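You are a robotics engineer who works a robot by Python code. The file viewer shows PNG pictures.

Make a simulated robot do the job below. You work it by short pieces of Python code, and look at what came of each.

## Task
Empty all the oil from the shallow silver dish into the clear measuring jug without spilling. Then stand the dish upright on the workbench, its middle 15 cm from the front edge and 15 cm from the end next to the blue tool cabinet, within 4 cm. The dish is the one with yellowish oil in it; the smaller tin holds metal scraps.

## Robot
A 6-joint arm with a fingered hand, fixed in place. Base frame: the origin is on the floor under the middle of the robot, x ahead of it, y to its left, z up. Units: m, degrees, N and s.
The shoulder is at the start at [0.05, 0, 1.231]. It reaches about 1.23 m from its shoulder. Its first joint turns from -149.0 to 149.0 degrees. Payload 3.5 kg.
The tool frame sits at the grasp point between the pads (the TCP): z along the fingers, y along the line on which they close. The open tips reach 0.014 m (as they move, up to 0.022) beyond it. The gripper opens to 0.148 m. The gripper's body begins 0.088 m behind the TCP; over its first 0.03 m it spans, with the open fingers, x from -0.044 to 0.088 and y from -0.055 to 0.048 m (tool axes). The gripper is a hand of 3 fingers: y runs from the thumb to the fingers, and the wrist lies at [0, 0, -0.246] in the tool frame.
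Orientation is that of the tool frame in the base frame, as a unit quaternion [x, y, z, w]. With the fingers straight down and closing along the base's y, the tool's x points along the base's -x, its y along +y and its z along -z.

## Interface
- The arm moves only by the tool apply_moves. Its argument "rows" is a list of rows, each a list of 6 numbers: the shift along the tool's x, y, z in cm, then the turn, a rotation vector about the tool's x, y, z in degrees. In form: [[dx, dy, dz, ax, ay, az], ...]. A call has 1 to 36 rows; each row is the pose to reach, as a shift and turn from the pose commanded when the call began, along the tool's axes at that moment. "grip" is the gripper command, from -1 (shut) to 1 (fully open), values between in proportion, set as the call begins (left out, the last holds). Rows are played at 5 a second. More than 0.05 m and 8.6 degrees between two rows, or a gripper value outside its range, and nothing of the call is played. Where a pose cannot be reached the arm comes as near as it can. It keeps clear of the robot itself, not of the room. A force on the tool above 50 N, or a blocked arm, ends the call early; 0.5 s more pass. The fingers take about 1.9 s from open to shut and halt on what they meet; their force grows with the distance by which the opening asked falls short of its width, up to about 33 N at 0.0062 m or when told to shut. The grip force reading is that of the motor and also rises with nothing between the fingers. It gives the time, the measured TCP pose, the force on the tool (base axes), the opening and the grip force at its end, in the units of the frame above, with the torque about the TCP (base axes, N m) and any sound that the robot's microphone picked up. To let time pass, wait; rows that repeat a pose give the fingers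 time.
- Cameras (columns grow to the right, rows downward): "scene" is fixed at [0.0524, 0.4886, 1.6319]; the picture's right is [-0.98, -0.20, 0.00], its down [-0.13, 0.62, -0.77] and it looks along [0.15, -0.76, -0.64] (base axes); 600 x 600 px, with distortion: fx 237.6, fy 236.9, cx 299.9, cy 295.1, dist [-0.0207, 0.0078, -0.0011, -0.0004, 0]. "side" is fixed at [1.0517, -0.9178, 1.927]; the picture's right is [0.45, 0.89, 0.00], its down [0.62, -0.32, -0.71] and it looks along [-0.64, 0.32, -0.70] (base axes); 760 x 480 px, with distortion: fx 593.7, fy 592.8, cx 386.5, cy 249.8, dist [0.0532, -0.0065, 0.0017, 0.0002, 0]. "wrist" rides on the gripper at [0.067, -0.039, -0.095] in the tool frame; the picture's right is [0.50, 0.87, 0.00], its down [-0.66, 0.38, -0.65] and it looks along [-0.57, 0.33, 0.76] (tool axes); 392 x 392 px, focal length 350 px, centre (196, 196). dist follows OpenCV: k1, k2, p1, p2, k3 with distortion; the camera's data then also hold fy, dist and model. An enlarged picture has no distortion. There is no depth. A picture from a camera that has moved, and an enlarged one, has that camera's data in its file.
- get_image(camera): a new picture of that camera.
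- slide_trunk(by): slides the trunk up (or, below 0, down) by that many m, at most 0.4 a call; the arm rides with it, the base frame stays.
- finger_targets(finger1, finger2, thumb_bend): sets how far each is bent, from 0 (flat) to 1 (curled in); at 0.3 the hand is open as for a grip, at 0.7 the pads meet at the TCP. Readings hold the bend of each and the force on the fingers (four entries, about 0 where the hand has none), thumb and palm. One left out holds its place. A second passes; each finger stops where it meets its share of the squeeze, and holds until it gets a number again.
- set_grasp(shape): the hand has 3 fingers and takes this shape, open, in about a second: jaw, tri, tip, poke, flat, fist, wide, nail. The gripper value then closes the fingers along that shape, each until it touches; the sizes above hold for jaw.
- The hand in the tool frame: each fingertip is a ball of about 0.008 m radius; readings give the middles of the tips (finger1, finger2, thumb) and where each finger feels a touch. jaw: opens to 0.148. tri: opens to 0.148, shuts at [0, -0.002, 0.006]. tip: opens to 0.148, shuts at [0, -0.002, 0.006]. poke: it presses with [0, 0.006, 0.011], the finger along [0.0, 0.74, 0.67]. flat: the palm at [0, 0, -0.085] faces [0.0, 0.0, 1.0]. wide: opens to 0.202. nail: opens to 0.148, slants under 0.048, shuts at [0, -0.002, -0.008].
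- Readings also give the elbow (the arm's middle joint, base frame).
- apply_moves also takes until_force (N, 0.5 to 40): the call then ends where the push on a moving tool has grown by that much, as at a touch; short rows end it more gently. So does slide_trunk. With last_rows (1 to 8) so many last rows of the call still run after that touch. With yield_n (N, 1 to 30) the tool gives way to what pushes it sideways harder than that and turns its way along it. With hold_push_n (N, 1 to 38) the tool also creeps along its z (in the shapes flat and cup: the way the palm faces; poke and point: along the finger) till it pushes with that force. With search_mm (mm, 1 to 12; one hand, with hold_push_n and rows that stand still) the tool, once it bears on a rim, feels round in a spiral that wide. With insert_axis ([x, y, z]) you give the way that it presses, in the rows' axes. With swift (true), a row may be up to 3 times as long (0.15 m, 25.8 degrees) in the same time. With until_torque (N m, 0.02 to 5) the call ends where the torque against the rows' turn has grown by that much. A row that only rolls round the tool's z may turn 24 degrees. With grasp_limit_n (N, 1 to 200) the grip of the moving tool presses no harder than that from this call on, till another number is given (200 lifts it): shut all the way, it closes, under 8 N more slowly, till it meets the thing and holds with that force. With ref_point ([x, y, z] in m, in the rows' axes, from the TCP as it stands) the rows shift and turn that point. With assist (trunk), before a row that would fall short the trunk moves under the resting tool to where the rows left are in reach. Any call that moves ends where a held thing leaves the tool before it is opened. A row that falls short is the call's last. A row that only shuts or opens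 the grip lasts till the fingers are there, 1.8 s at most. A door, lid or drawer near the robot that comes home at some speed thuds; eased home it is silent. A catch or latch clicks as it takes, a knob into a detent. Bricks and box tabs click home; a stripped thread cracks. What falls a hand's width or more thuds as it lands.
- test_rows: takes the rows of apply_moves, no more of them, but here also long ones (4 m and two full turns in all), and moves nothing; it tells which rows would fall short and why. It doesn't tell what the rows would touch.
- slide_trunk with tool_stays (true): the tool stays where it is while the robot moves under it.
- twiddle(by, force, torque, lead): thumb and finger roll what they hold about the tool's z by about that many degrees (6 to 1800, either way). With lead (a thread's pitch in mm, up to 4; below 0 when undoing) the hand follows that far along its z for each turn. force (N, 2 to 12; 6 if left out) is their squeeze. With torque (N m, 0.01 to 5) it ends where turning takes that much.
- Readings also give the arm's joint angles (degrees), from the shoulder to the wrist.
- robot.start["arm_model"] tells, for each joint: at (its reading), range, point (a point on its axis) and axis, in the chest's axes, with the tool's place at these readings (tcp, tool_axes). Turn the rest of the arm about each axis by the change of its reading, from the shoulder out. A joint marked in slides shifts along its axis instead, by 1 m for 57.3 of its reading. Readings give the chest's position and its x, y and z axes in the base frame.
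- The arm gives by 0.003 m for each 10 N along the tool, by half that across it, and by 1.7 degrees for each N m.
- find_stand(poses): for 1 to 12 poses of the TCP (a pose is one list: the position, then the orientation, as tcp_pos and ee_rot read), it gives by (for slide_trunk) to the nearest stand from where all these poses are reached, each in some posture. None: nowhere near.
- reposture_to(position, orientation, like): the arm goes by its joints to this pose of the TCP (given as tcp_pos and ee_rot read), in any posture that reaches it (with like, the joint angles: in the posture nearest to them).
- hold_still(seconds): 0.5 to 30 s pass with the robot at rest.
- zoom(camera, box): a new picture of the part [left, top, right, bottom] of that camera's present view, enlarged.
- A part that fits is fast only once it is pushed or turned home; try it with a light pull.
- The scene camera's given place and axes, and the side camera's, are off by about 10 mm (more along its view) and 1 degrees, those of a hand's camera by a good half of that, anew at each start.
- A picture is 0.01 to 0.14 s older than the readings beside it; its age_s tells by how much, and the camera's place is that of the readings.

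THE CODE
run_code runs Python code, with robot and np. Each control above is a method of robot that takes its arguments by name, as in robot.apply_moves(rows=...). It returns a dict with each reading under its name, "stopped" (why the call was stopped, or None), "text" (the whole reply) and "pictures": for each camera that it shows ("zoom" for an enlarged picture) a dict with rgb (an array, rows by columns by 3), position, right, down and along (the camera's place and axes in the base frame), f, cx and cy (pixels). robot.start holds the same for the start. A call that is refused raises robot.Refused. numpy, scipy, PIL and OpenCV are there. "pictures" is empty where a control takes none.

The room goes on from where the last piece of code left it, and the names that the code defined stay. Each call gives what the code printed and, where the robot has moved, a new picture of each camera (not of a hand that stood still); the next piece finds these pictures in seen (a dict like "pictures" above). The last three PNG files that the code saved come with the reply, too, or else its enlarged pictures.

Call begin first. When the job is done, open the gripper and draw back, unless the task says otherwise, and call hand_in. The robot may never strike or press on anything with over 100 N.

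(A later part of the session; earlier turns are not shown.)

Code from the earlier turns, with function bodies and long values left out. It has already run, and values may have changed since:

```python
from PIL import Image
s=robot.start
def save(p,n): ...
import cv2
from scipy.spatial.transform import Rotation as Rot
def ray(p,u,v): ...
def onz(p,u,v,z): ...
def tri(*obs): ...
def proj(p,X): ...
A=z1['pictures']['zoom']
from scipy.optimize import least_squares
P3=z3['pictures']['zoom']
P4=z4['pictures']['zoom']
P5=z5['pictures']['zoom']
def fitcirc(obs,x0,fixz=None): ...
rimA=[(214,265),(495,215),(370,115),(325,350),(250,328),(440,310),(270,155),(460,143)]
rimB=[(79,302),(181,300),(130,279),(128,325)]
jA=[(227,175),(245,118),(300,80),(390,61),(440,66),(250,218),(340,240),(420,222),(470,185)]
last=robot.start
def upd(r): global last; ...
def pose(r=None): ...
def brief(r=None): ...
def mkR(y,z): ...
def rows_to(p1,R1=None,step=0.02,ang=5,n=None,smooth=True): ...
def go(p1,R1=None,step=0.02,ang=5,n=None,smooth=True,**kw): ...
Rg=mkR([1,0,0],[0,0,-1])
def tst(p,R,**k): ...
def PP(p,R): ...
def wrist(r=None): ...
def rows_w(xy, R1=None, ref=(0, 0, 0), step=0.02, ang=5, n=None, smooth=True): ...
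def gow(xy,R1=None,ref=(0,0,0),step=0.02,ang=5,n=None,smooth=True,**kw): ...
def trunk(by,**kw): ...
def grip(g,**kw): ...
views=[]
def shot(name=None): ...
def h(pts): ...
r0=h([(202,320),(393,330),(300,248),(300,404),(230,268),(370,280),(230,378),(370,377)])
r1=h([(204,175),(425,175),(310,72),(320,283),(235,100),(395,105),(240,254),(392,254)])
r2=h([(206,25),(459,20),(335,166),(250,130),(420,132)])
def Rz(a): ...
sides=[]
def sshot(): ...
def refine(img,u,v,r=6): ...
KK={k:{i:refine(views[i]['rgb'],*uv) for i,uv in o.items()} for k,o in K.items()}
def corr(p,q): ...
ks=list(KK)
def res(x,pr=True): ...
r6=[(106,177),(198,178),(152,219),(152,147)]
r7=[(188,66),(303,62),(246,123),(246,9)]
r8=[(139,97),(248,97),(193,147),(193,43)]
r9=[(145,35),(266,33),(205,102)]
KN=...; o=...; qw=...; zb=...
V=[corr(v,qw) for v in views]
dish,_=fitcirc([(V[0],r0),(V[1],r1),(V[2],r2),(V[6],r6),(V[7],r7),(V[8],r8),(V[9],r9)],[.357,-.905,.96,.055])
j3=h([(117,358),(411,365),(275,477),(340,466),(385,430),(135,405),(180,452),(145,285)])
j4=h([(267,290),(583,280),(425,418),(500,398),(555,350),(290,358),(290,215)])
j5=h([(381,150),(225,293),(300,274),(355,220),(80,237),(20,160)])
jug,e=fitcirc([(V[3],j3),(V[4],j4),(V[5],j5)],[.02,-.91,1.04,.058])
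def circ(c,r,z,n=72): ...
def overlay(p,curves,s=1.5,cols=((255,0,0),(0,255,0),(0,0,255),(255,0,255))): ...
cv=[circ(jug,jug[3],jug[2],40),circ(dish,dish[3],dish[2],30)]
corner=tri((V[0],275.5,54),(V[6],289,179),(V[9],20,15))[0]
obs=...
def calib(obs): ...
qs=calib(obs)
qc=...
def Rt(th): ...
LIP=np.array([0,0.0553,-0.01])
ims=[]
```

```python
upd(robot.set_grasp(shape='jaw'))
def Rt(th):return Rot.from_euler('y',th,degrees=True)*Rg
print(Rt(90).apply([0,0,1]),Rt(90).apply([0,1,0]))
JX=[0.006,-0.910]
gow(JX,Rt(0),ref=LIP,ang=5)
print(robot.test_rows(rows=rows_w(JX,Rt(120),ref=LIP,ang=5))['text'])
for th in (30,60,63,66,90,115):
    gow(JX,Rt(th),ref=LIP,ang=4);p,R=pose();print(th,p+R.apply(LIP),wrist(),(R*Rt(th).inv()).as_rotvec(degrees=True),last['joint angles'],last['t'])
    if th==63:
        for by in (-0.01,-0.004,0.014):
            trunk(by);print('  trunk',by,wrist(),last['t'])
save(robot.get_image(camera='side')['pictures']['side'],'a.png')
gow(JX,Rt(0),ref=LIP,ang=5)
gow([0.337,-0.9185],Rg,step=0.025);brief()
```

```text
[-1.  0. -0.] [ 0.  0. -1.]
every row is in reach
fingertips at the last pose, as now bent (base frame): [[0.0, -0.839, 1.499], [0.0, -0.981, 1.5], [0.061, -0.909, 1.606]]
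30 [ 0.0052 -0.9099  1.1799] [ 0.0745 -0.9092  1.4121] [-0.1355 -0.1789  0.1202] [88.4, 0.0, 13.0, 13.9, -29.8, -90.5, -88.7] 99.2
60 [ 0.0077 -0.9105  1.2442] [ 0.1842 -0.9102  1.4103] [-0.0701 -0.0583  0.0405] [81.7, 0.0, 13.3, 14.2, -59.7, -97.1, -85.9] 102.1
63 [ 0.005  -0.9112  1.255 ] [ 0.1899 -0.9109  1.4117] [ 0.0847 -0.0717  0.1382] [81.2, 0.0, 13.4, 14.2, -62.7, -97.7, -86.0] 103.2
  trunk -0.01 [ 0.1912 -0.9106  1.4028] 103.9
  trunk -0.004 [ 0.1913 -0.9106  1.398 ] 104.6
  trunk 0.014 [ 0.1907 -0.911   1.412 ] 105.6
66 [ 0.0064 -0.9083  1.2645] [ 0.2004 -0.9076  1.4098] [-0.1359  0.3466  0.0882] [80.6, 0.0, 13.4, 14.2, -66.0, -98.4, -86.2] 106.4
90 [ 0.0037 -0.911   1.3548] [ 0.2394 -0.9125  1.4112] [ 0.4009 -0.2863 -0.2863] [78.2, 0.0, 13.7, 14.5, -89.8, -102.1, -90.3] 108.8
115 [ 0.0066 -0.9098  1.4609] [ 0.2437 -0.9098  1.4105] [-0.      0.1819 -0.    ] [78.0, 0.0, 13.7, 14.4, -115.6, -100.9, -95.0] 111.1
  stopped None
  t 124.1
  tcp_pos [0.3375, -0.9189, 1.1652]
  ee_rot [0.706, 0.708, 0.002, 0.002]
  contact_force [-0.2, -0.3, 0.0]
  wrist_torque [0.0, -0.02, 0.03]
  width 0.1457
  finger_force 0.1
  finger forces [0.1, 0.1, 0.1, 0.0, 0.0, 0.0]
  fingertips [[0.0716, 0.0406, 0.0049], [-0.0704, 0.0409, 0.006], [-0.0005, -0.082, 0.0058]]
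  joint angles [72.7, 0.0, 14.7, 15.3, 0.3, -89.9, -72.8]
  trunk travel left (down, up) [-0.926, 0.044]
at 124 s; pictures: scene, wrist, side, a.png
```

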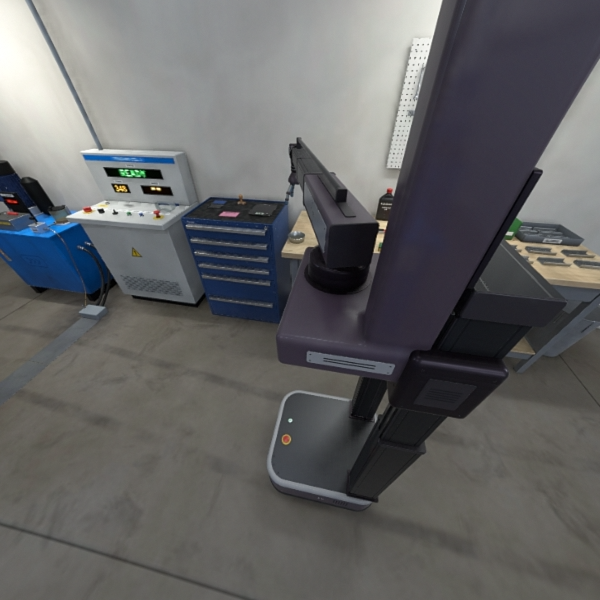

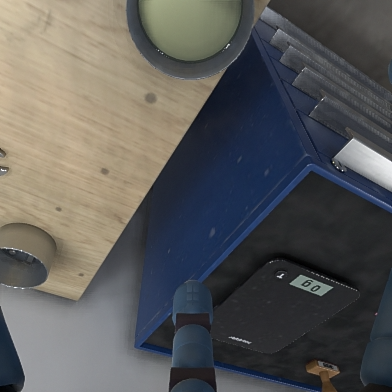

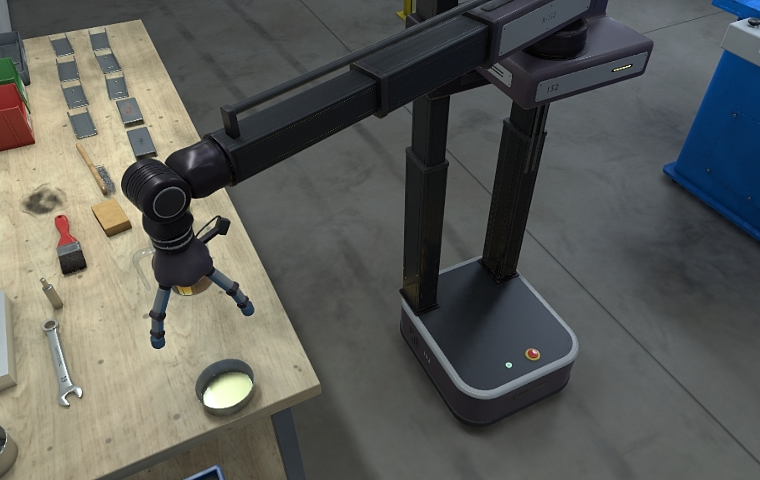

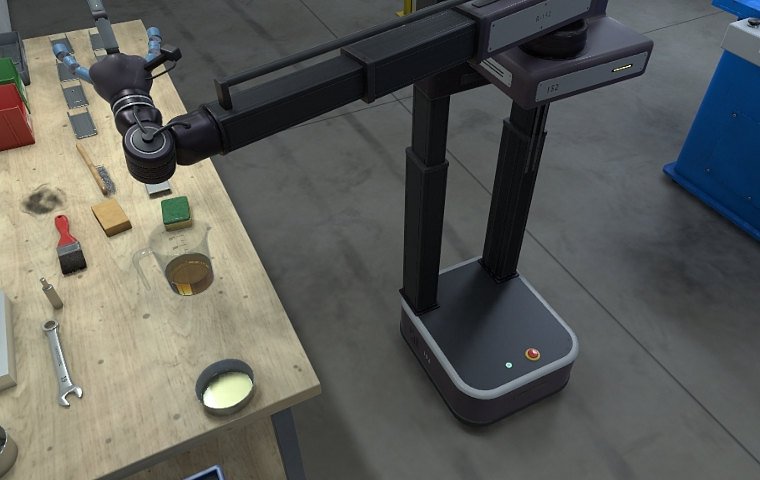

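```python
trunk(0.965-pose()[0][2],until_force=8);brief()
def wshot(name,curves=(),s=2):
    p=corr(robot.get_image(camera='wrist')['pictures']['wrist'],qw)
    Image.fromarray(overlay(p,curves,s)).save(name);return p
def zshot(cam,X,name,hw=60,curves=()):
    q=qs if cam=='side' else qc
    S=corr(s['pictures'][cam],q);u,v=proj(S,X)[0]
    hh=hw*0.63 if cam=='side' else hw
    H,Wd=S['rgb'].shape[:2]
    u=np.clip(u,hw,Wd-hw);v=np.clip(v,hh,H-hh)
    p=corr(robot.zoom(camera=cam,box=[int(u-hw),int(v-hh),int(u+hw),int(v+hh)])['pictures']['zoom'],q)
    Image.fromarray(overlay(p,curves,1)).save(name);return p
D=np.array([0.337,-0.9185,0.928])
w=wshot('a.png',[circ(D,0.0553,0.928,40)])
zshot('side',D+[0,0,0.02],'b.png',80);zshot('scene',D+[0,0,0.02],'c.png',35)
```

```text
stopped None
  t 137.1
  tcp_pos [0.3375, -0.9198, 0.9649]
  ee_rot [0.706, 0.708, 0.002, 0.002]
  contact_force [0.0, 0.4, -0.4]
  wrist_torque [0.02, 0.02, 0.01]
  width 0.1457
  finger_force 0.0
  finger forces [0.0, 0.0, 0.0, 0.0, 0.0, 0.1]
  fingertips [[0.0716, 0.0406, 0.0049], [-0.0704, 0.0409, 0.006], [-0.0005, -0.082, 0.0058]]
  joint angles [72.7, 0.0, 14.7, 15.3, 0.3, -89.9, -72.8]
  trunk travel left (down, up) [-0.726, 0.244]
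at 137 s; pictures: scene, wrist, side, a.png, b.png, c.png
```

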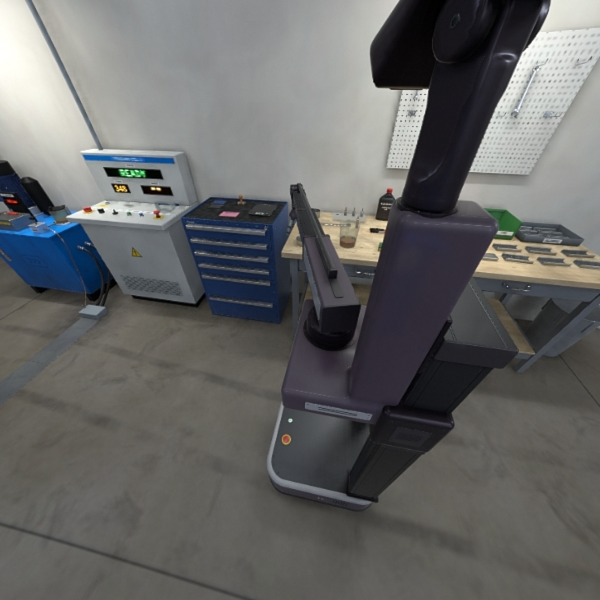

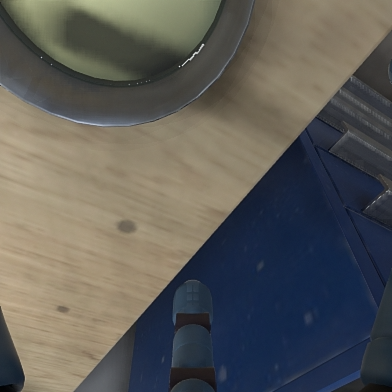

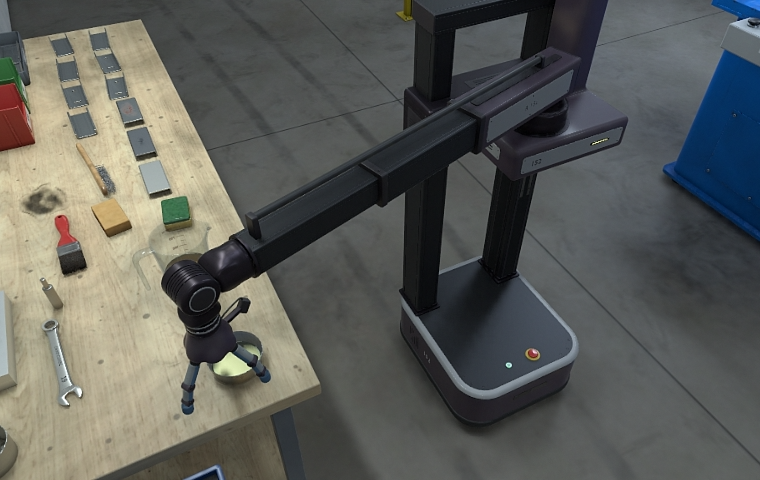

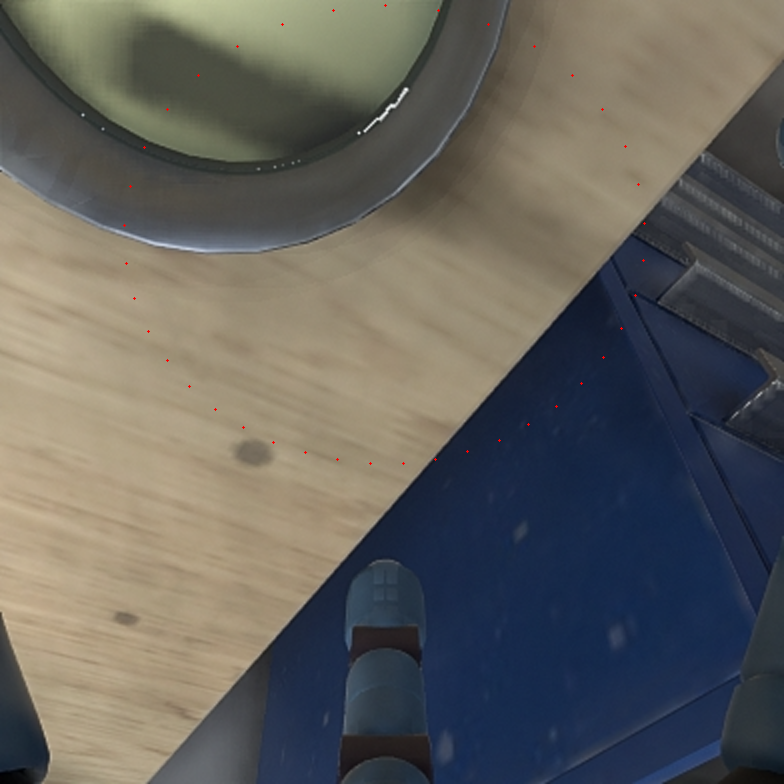

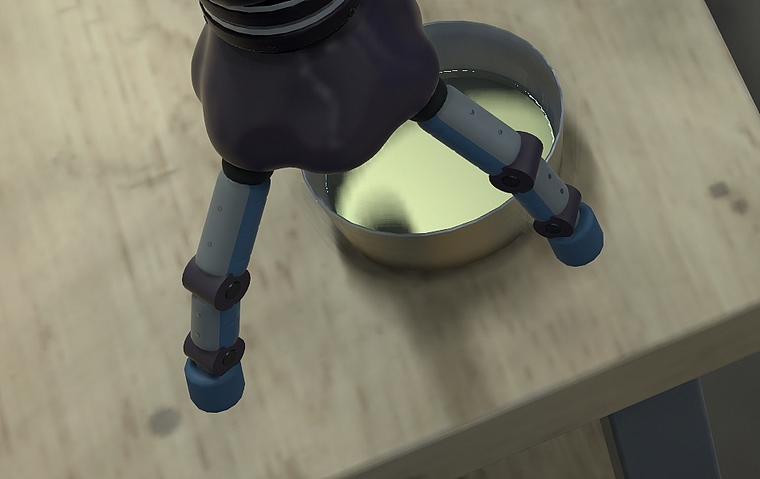

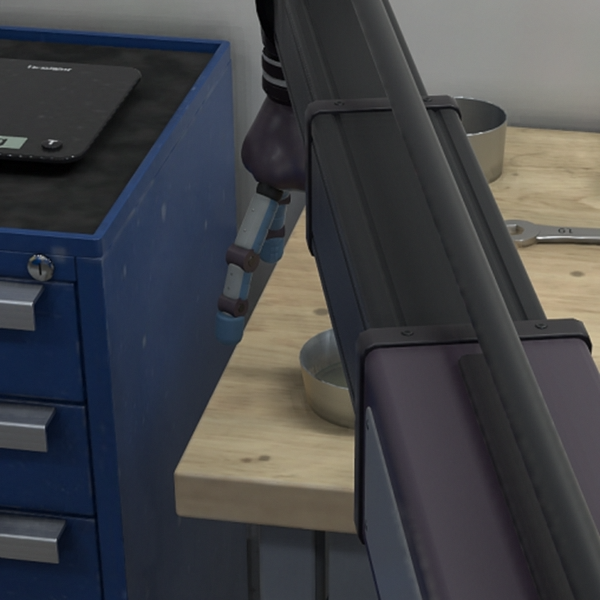

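```python
w1=w
upd(robot.hold_still(seconds=3))
w2=corr(robot.get_image(camera='wrist')['pictures']['wrist'],qw)
print('diff',np.abs(w1['rgb'].astype(int)-w2['rgb']).mean())
rr=h([(0,170),(120,233),(230,253),(350,224),(440,150),(490,70),(510,0)])
print(fitcirc([(w1,rr)],[.28,-.89,.928,.055],0.928))
trunk(0.12)
zs=zshot('side',np.array([0.25,-0.9,0.92]),'b.png',130)
wshot('a.png');brief()
```

```text
diff 2.213522143551298
(array([ 0.2763, -0.8799,  0.928 ,  0.0547]), array([ 0.0002, -0.0003,  0.0001,  0.0001, -0.0001,  0.0002, -0.0002]))
  stopped None
  t 142.0
  tcp_pos [0.3367, -0.9189, 1.0861]
  ee_rot [0.706, 0.708, 0.002, 0.002]
  contact_force [-0.7, -0.4, 1.1]
  wrist_torque [-0.01, 0.01, 0.01]
  width 0.1457
  finger_force 0.1
  finger forces [0.0, 0.0, 0.0, 0.1, 0.0, 0.1]
  fingertips [[0.0716, 0.0406, 0.0049], [-0.0704, 0.0409, 0.006], [-0.0005, -0.082, 0.0058]]
  joint angles [72.7, 0.0, 14.7, 15.2, 0.3, -89.9, -72.8]
  trunk travel left (down, up) [-0.846, 0.124]
at 142 s; pictures: scene, wrist, side, b.png, a.png
```

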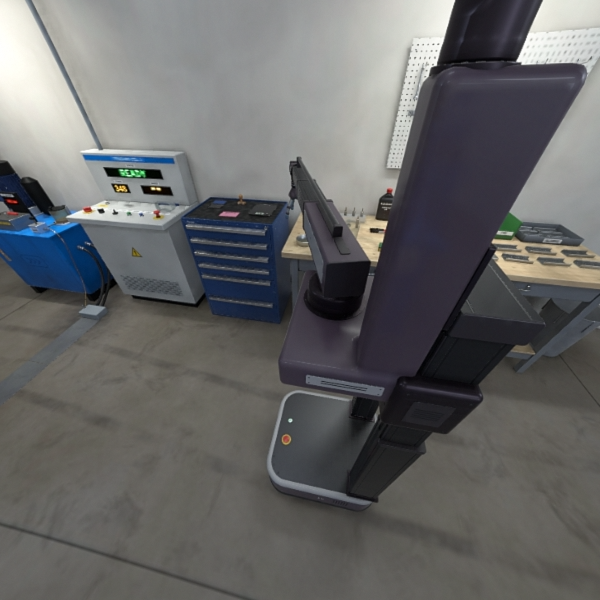

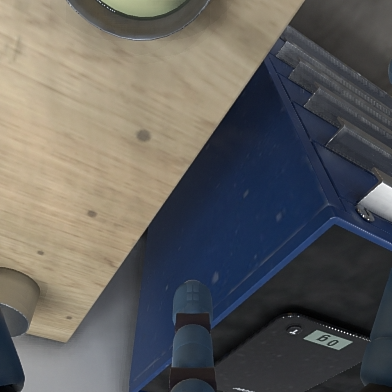

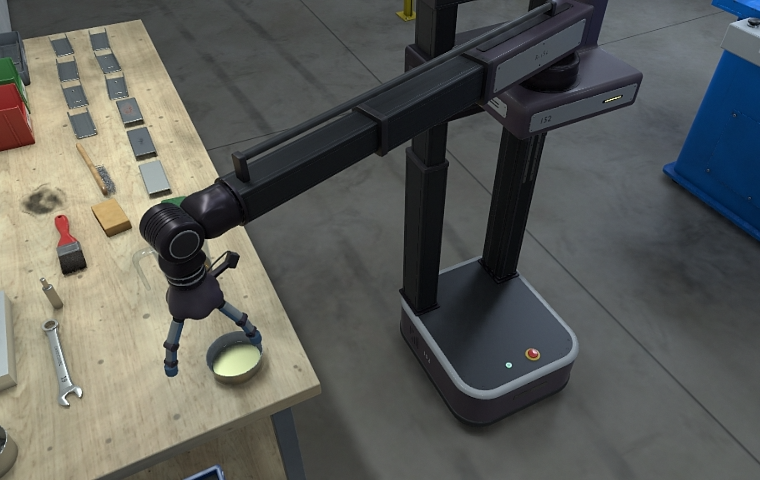

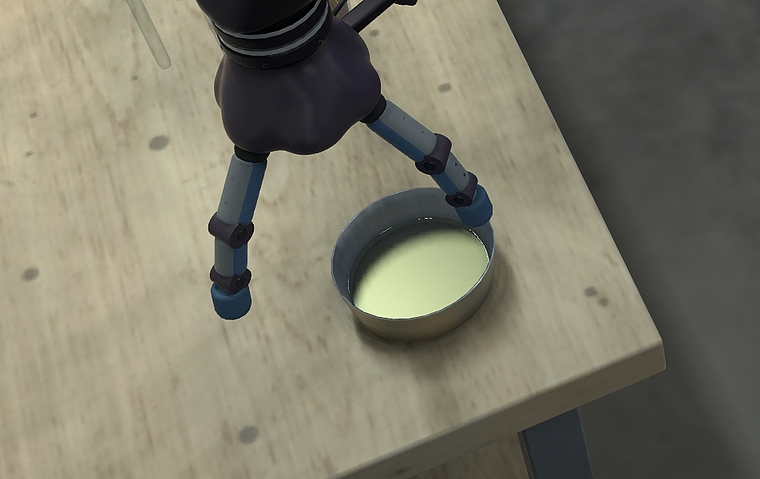

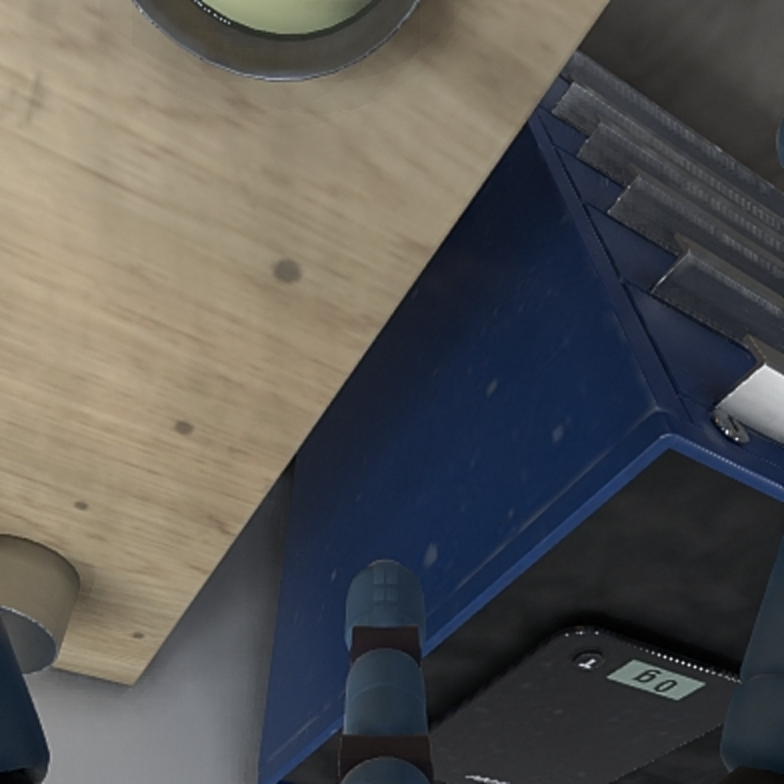

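```python
D=np.array([0.2765,-0.880,0.928])
gow(D,Rg,step=0.015)
trunk(0.965-pose()[0][2]);brief()
w=wshot('a.png',[circ(D,0.0553,0.928,40)])
zshot('side',D+[0,0,0.02],'b.png',80,[circ(D,0.0553,0.928,40)]);zshot('side',np.r_[jug[:2],0.98],'c.png',80,[circ(jug,jug[3],jug[2],40)]);
```

```text
stopped None
  t 145.7
  tcp_pos [0.2776, -0.8806, 0.9638]
  ee_rot [0.709, 0.705, -0.001, 0.0]
  contact_force [-0.6, 0.7, -0.2]
  wrist_torque [-0.03, 0.02, -0.01]
  width 0.1457
  finger_force 0.2
  finger forces [0.0, 0.1, 0.0, 0.0, 0.0, 0.0]
  fingertips [[0.0716, 0.0406, 0.0049], [-0.0704, 0.0409, 0.006], [-0.0005, -0.082, 0.0058]]
  joint angles [75.5, 0.0, 13.1, 13.7, -0.1, -89.9, -75.2]
  trunk travel left (down, up) [-0.725, 0.245]
at 146 s; pictures: scene, wrist, side, a.png, b.png, c.png
```

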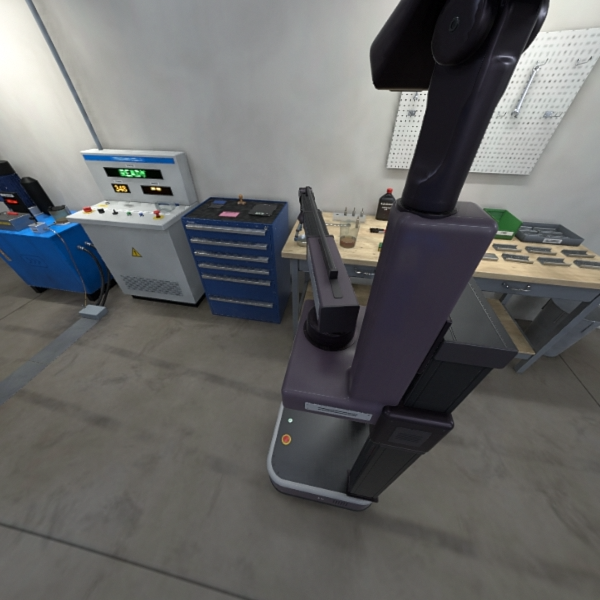

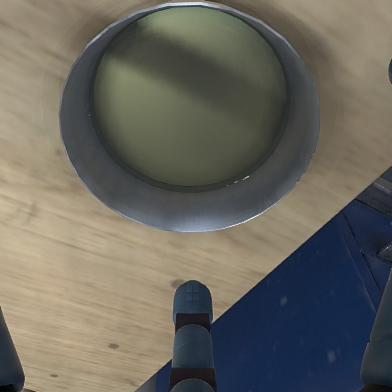

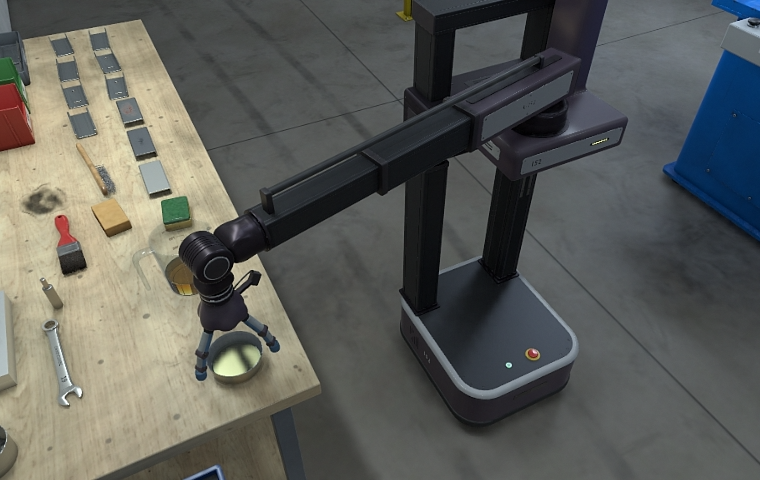

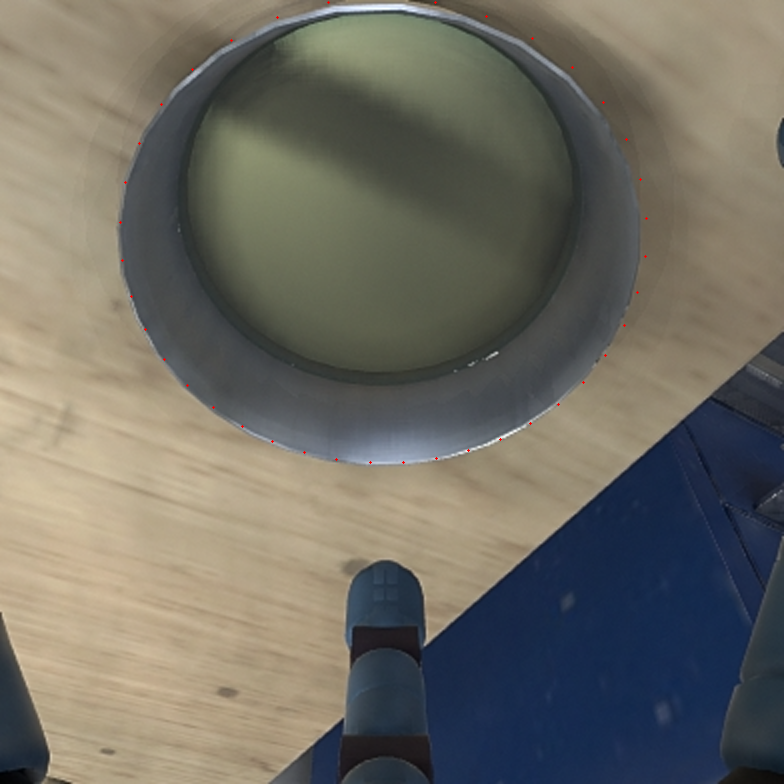

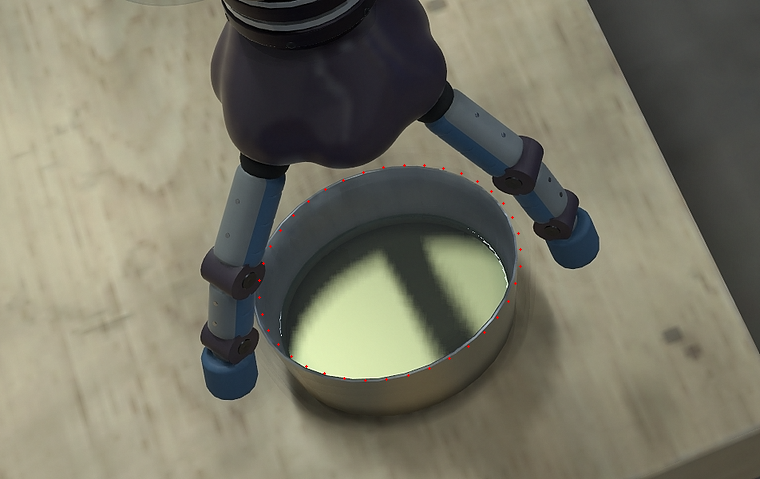

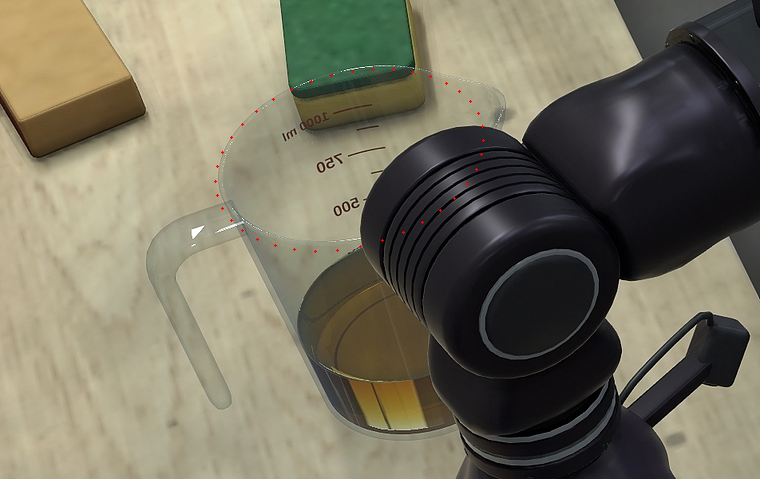

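```python
gow([0.276,-0.8805],Rg,n=3)
trunk(0.918-pose()[0][2],until_force=4);brief()
w=wshot('a.png',[circ(D,0.0553,0.928,40)])
zshot('side',D+[0,0,0.0],'b.png',80,[circ(D,0.0553,0.928,40)]);
F0=upd(robot.hold_still(seconds=4));print(F0['contact_force'],F0['wrist_torque'])
```

```text
stopped None
  t 149.8
  tcp_pos [0.2758, -0.8799, 0.9177]
  ee_rot [0.706, 0.708, -0.001, 0.0]
  contact_force [-0.4, -0.3, -0.3]
  wrist_torque [0.0, 0.02, -0.01]
  width 0.1457
  finger_force 0.0
  finger forces [0.1, 0.0, 0.1, 0.0, 0.0, 0.0]
  fingertips [[0.0716, 0.0406, 0.0049], [-0.0704, 0.0409, 0.006], [-0.0005, -0.082, 0.0058]]
  joint angles [75.6, 0.0, 13.1, 13.7, -0.1, -89.9, -75.8]
  trunk travel left (down, up) [-0.678, 0.292]
[-0.6, 0.5, 0.0] [-0.01, -0.01, 0.04]
at 154 s; pictures: scene, wrist, side, a.png, b.png
```

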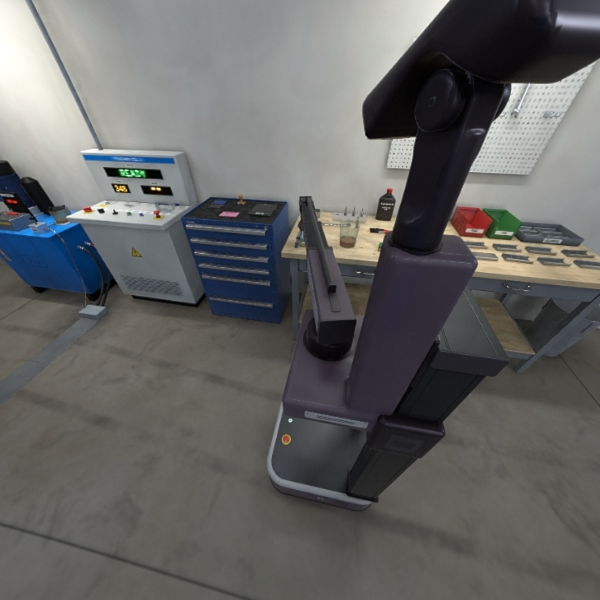

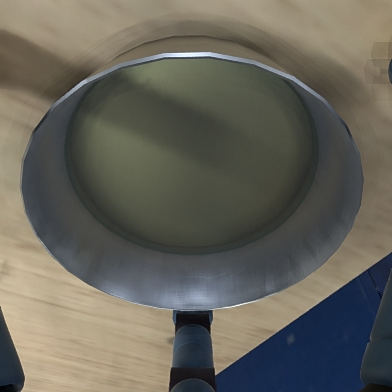

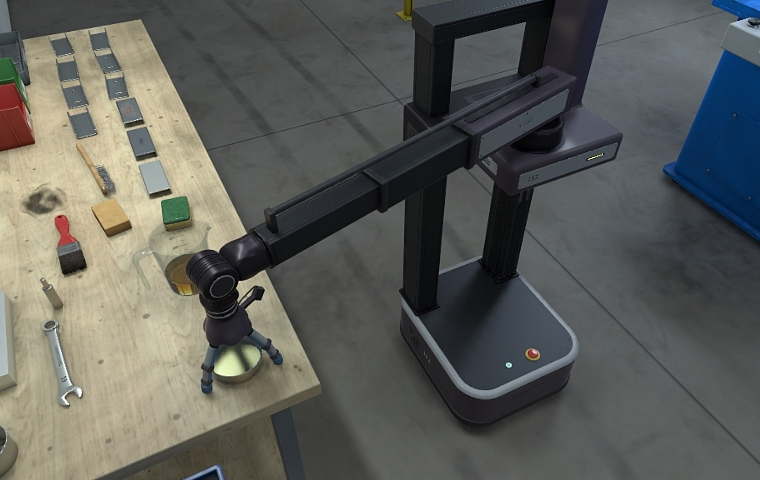

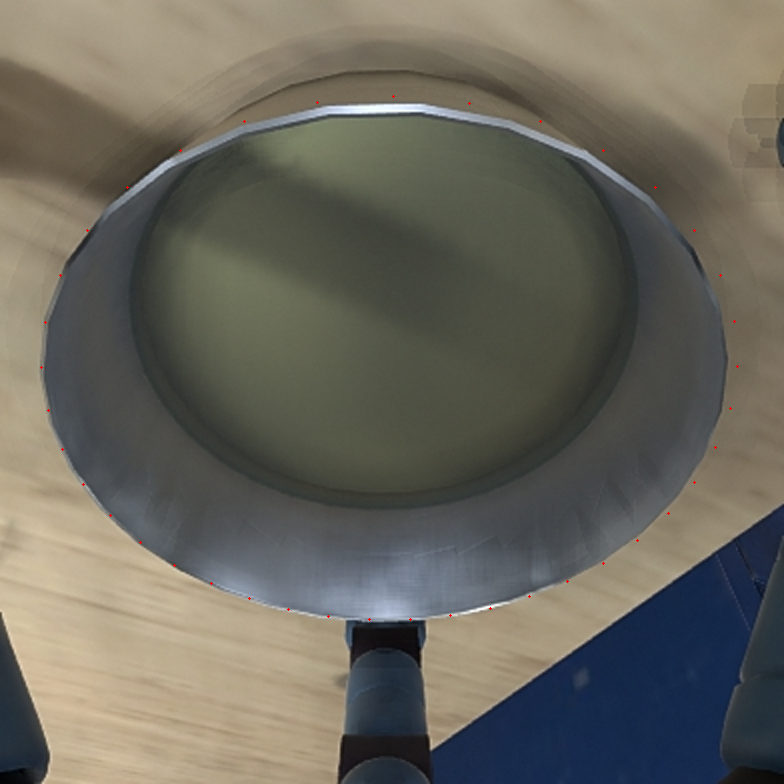

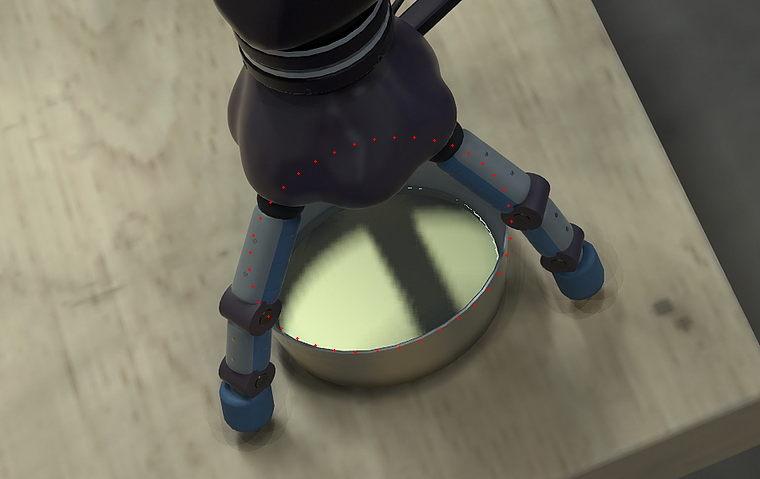

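```python
grip(0.62);print(last['width'],last['finger forces'])
upd(robot.apply_moves(rows=[[0]*6]*10,grip=-1,grasp_limit_n=6));print(last['text'])
upd(robot.apply_moves(rows=[[0]*6]*6,grip=-1,grasp_limit_n=15));print(last['text'])
w=wshot('a.png',[circ(D,0.0553,0.928,40)])
zshot('side',D+[0,0,0.0],'b.png',70,[circ(D,0.0553,0.928,40)]);
```

```text
0.1177 [0.1, 0.0, 0.1, 0.0, 0.0, 0.1]
t: 158.6
tcp_pos: [0.2759, -0.8799, 0.9177]
ee_rot: [0.706, 0.708, 0.0, 0.001]
contact_force: [-0.1, 0.0, 0.4]
mean force: [0.07, 0.22, 0.06]
wrist_torque: [0.02, -0.05, -0.01]
width: 0.0991
finger_force: 5.9
shape: jaw
bend: [0.44, 0.43, 0.43]
finger forces: [5.7, 5.4, 0.0, 0.1, 5.0, 0.0]
fingertips: [[0.0486, 0.0281, 0.0054], [-0.0499, 0.0291, 0.0064], [-0.0003, -0.0581, 0.0057]]
touch: [[0.0444, 0.0245, 0.0048], [-0.0448, 0.0264, 0.005], [0.0013, -0.0541, -0.0174]]
joint angles: [75.6, 0.0, 13.1, 13.7, 0.0, -89.9, -75.8]
elbow: [0.2489, -0.7827, 1.1621]
joints allow a turn about the tool's z of: [240.0, -90.0]
trunk travel left (down, up): [-0.678, 0.292]
chest position: [0.0004, 0.0001, 1.1634]
chest axes: [[1.0, 0.0, 0.0001], [0.0, 1.0, 0.0001], [-0.0001, -0.0001, 1.0]]
t: 159.9
tcp_pos: [0.2758, -0.8799, 0.9177]
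ee_rot: [0.706, 0.708, 0.0, 0.001]
contact_force: [-1.3, 0.5, 0.0]
mean force: [-0.45, 0.07, 0.0]
wrist_torque: [0.07, -0.02, -0.03]
width: 0.0974
finger_force: 15.4
shape: jaw
bend: [0.44, 0.44, 0.44]
finger forces: [14.5, 13.5, 0.0, 0.1, 13.5, 0.1]
fingertips: [[0.0482, 0.0294, 0.0062], [-0.0495, 0.0292, 0.0061], [-0.0004, -0.0565, 0.0052]]
touch: [[0.044, 0.0257, 0.005], [-0.0455, 0.0273, 0.0057], [0.0014, -0.0534, -0.0168]]
joint angles: [75.6, 0.0, 13.1, 13.7, 0.0, -89.9, -75.8]
elbow: [0.2489, -0.7827, 1.1621]
joints allow a turn about the tool's z of: [240.0, -90.0]
trunk travel left (down, up): [-0.678, 0.292]
chest position: [0.0004, 0.0001, 1.1634]
chest axes: [[1.0, 0.0, 0.0001], [0.0, 1.0, 0.0001], [-0.0001, -0.0001, 1.0]]
at 160 s; pictures: scene, wrist, side, a.png, b.png
```

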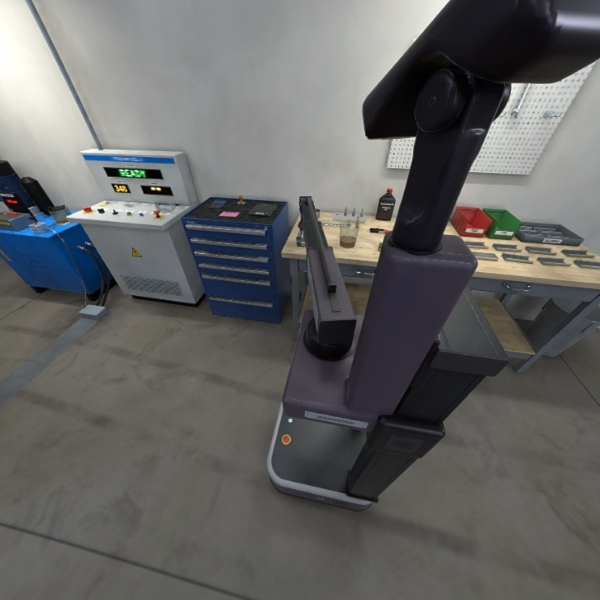

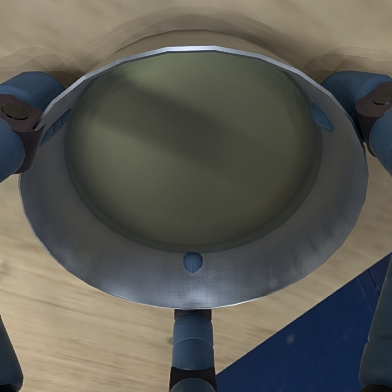

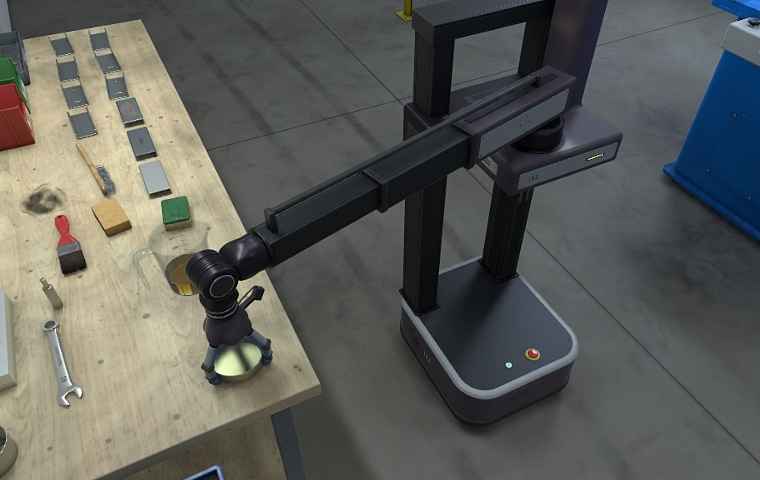

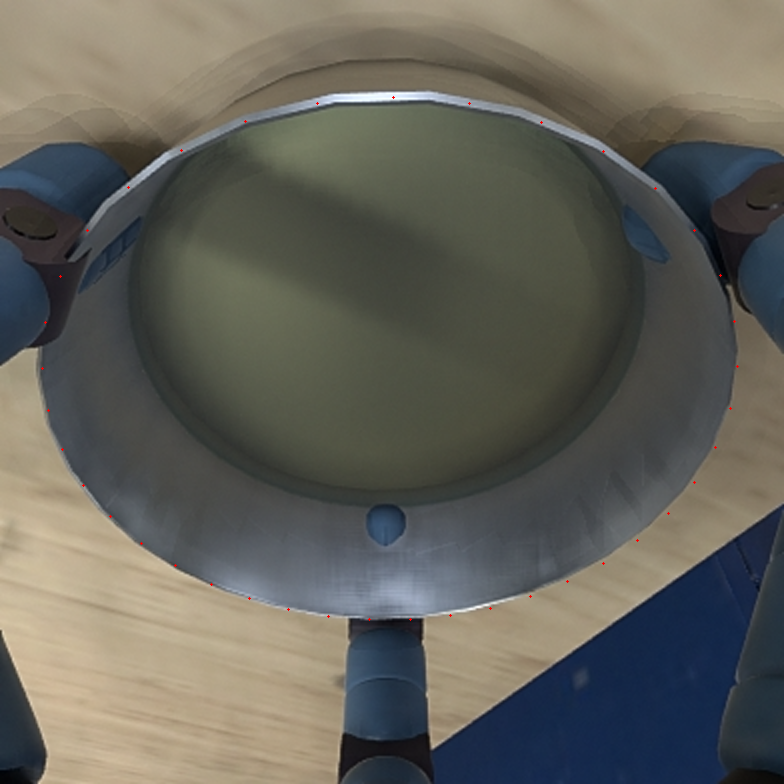

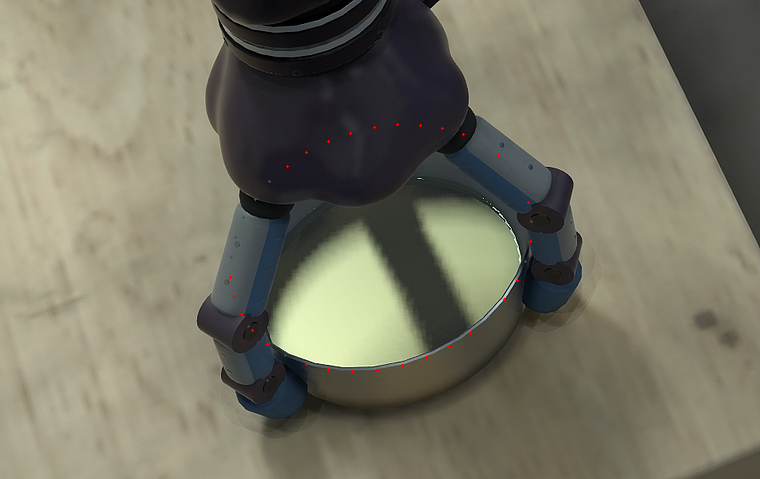

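```python
upd(robot.apply_moves(rows=[[0]*6]*4,grip=-1,grasp_limit_n=11));print(last['width'],last['finger forces'])
trunk(0.008);trunk(0.025)
upd(robot.apply_moves(rows=[[0]*6]*15));print(last['text'])
RIMZ=-0.0115
def dishcurves():
    p,R=pose();return [p+R.apply(circ([0,0],0.0553,RIMZ,40)),p+R.apply(circ([0,0],0.0478,RIMZ+0.035,40))]
w=wshot('a.png',dishcurves()[:1])
zshot('side',pose()[0],'b.png',70,dishcurves());
```

```text
0.0973 [11.5, 10.9, 0.0, 0.1, 9.6, 0.0]
t: 165.7
tcp_pos: [0.2757, -0.8797, 0.9499]
ee_rot: [0.706, 0.708, -0.001, 0.0]
contact_force: [-0.5, -0.8, -1.4]
mean force: [0.09, -0.12, -1.28]
wrist_torque: [-0.03, 0.0, -0.01]
width: 0.098
finger_force: 11.1
shape: jaw
bend: [0.44, 0.43, 0.44]
finger forces: [11.7, 11.1, 0.0, 0.0, 7.7, 0.1]
fingertips: [[0.0481, 0.0295, 0.0061], [-0.0486, 0.0304, 0.006], [-0.0004, -0.0565, 0.0052]]
touch: [[0.0439, 0.0277, 0.0047], [-0.0443, 0.0278, 0.0058], [0.0006, -0.053, -0.0165]]
joint angles: [75.6, 0.0, 13.1, 13.7, -0.1, -89.9, -75.8]
elbow: [0.2511, -0.7819, 1.1968]
joints allow a turn about the tool's z of: [240.0, -90.0]
trunk travel left (down, up): [-0.711, 0.259]
chest position: [-0.0002, -0.0011, 1.1953]
chest axes: [[1.0, 0.0, 0.0], [0.0, 1.0, 0.0002], [0.0, -0.0002, 1.0]]
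at 166 s; pictures: scene, wrist, side, a.png, b.png
```

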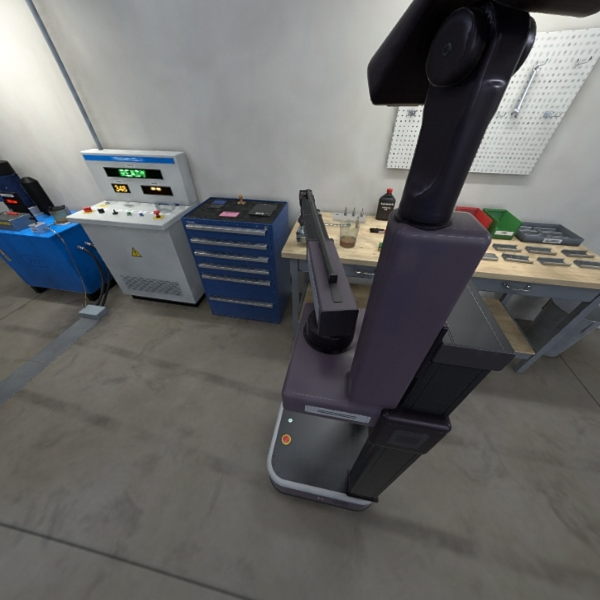

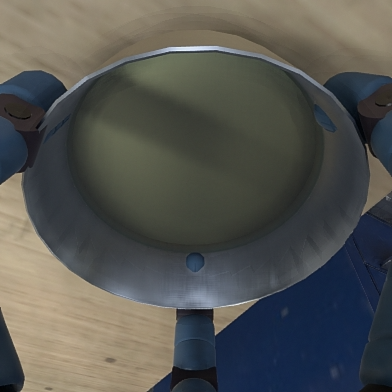

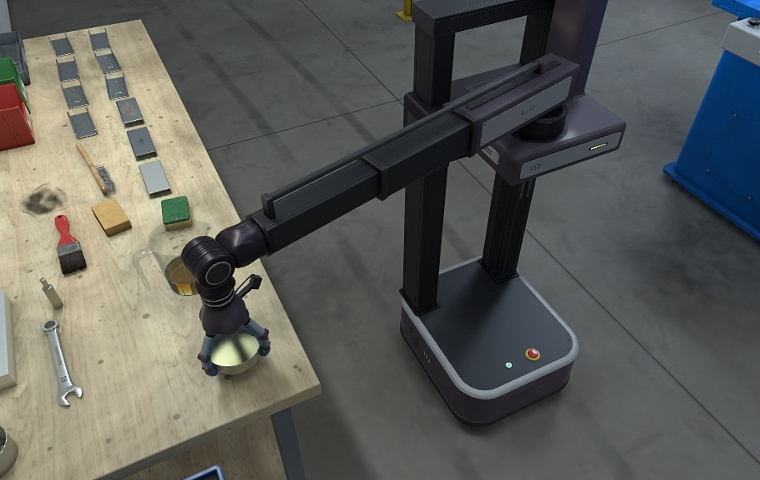

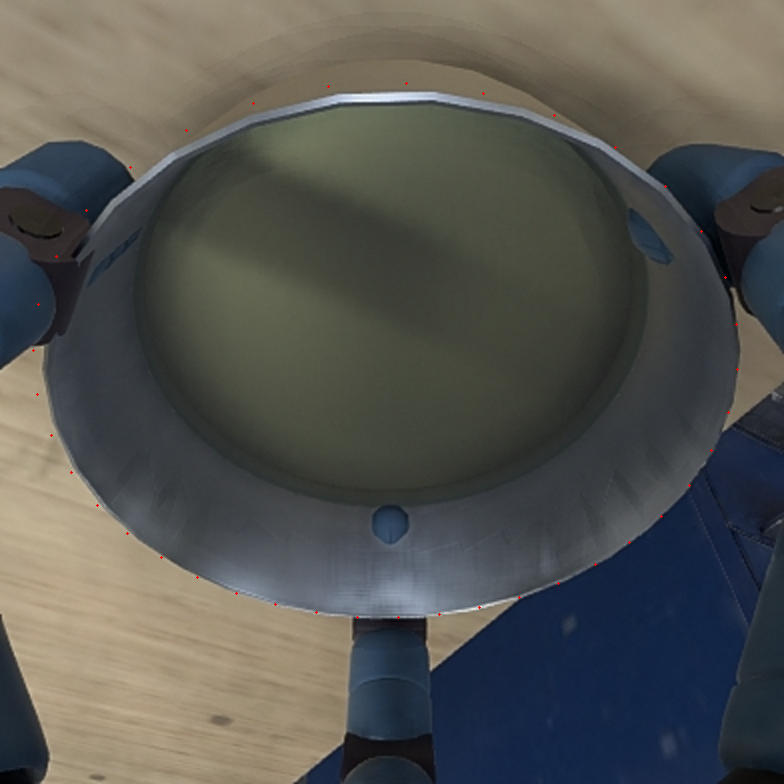

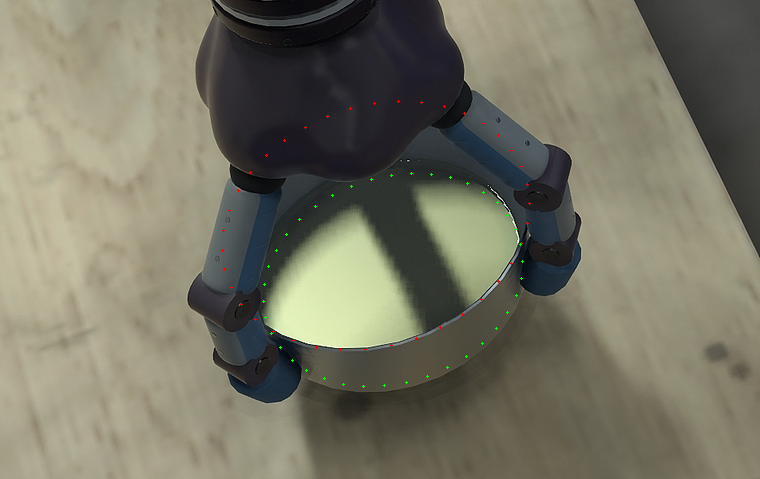

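```python
LIP=np.array([0,0.056,-0.011])
trunk(1.11-pose()[0][2]);print(last['tcp_pos'],last['width'])
gow(JX,Rt(0),ref=LIP,n=36);brief()
jc=[circ(jug,jug[3],1.037,40)]
def lip():
    p,R=pose();return p+R.apply(LIP)
print(lip())
w=wshot('a.png',jc)
zshot('side',np.r_[jug[:2],1.04],'b.png',90,jc+[lip()[None]]);zshot('scene',np.r_[jug[:2],1.04],'c.png',35,jc);
```

```text
[0.2749, -0.8796, 1.1106] 0.098
  stopped None
  t 175.8
  tcp_pos [-0.0503, -0.9098, 1.111]
  ee_rot [0.706, 0.708, -0.001, 0.0]
  contact_force [-0.7, -0.4, -1.1]
  wrist_torque [-0.02, 0.03, 0.02]
  width 0.098
  finger_force 10.9
  finger forces [11.3, 11.0, 0.1, 0.0, 6.4, 0.0]
  fingertips [[0.0497, 0.0299, 0.0063], [-0.049, 0.0309, 0.0065], [-0.0002, -0.0546, 0.0063]]
  joint angles [96.2, 0.0, 13.4, 13.9, 0.0, -89.9, -96.4]
  trunk travel left (down, up) [-0.871, 0.099]
[ 0.0057 -0.9096  1.1219]
at 176 s; pictures: scene, wrist, side, a.png, b.png, c.png
```

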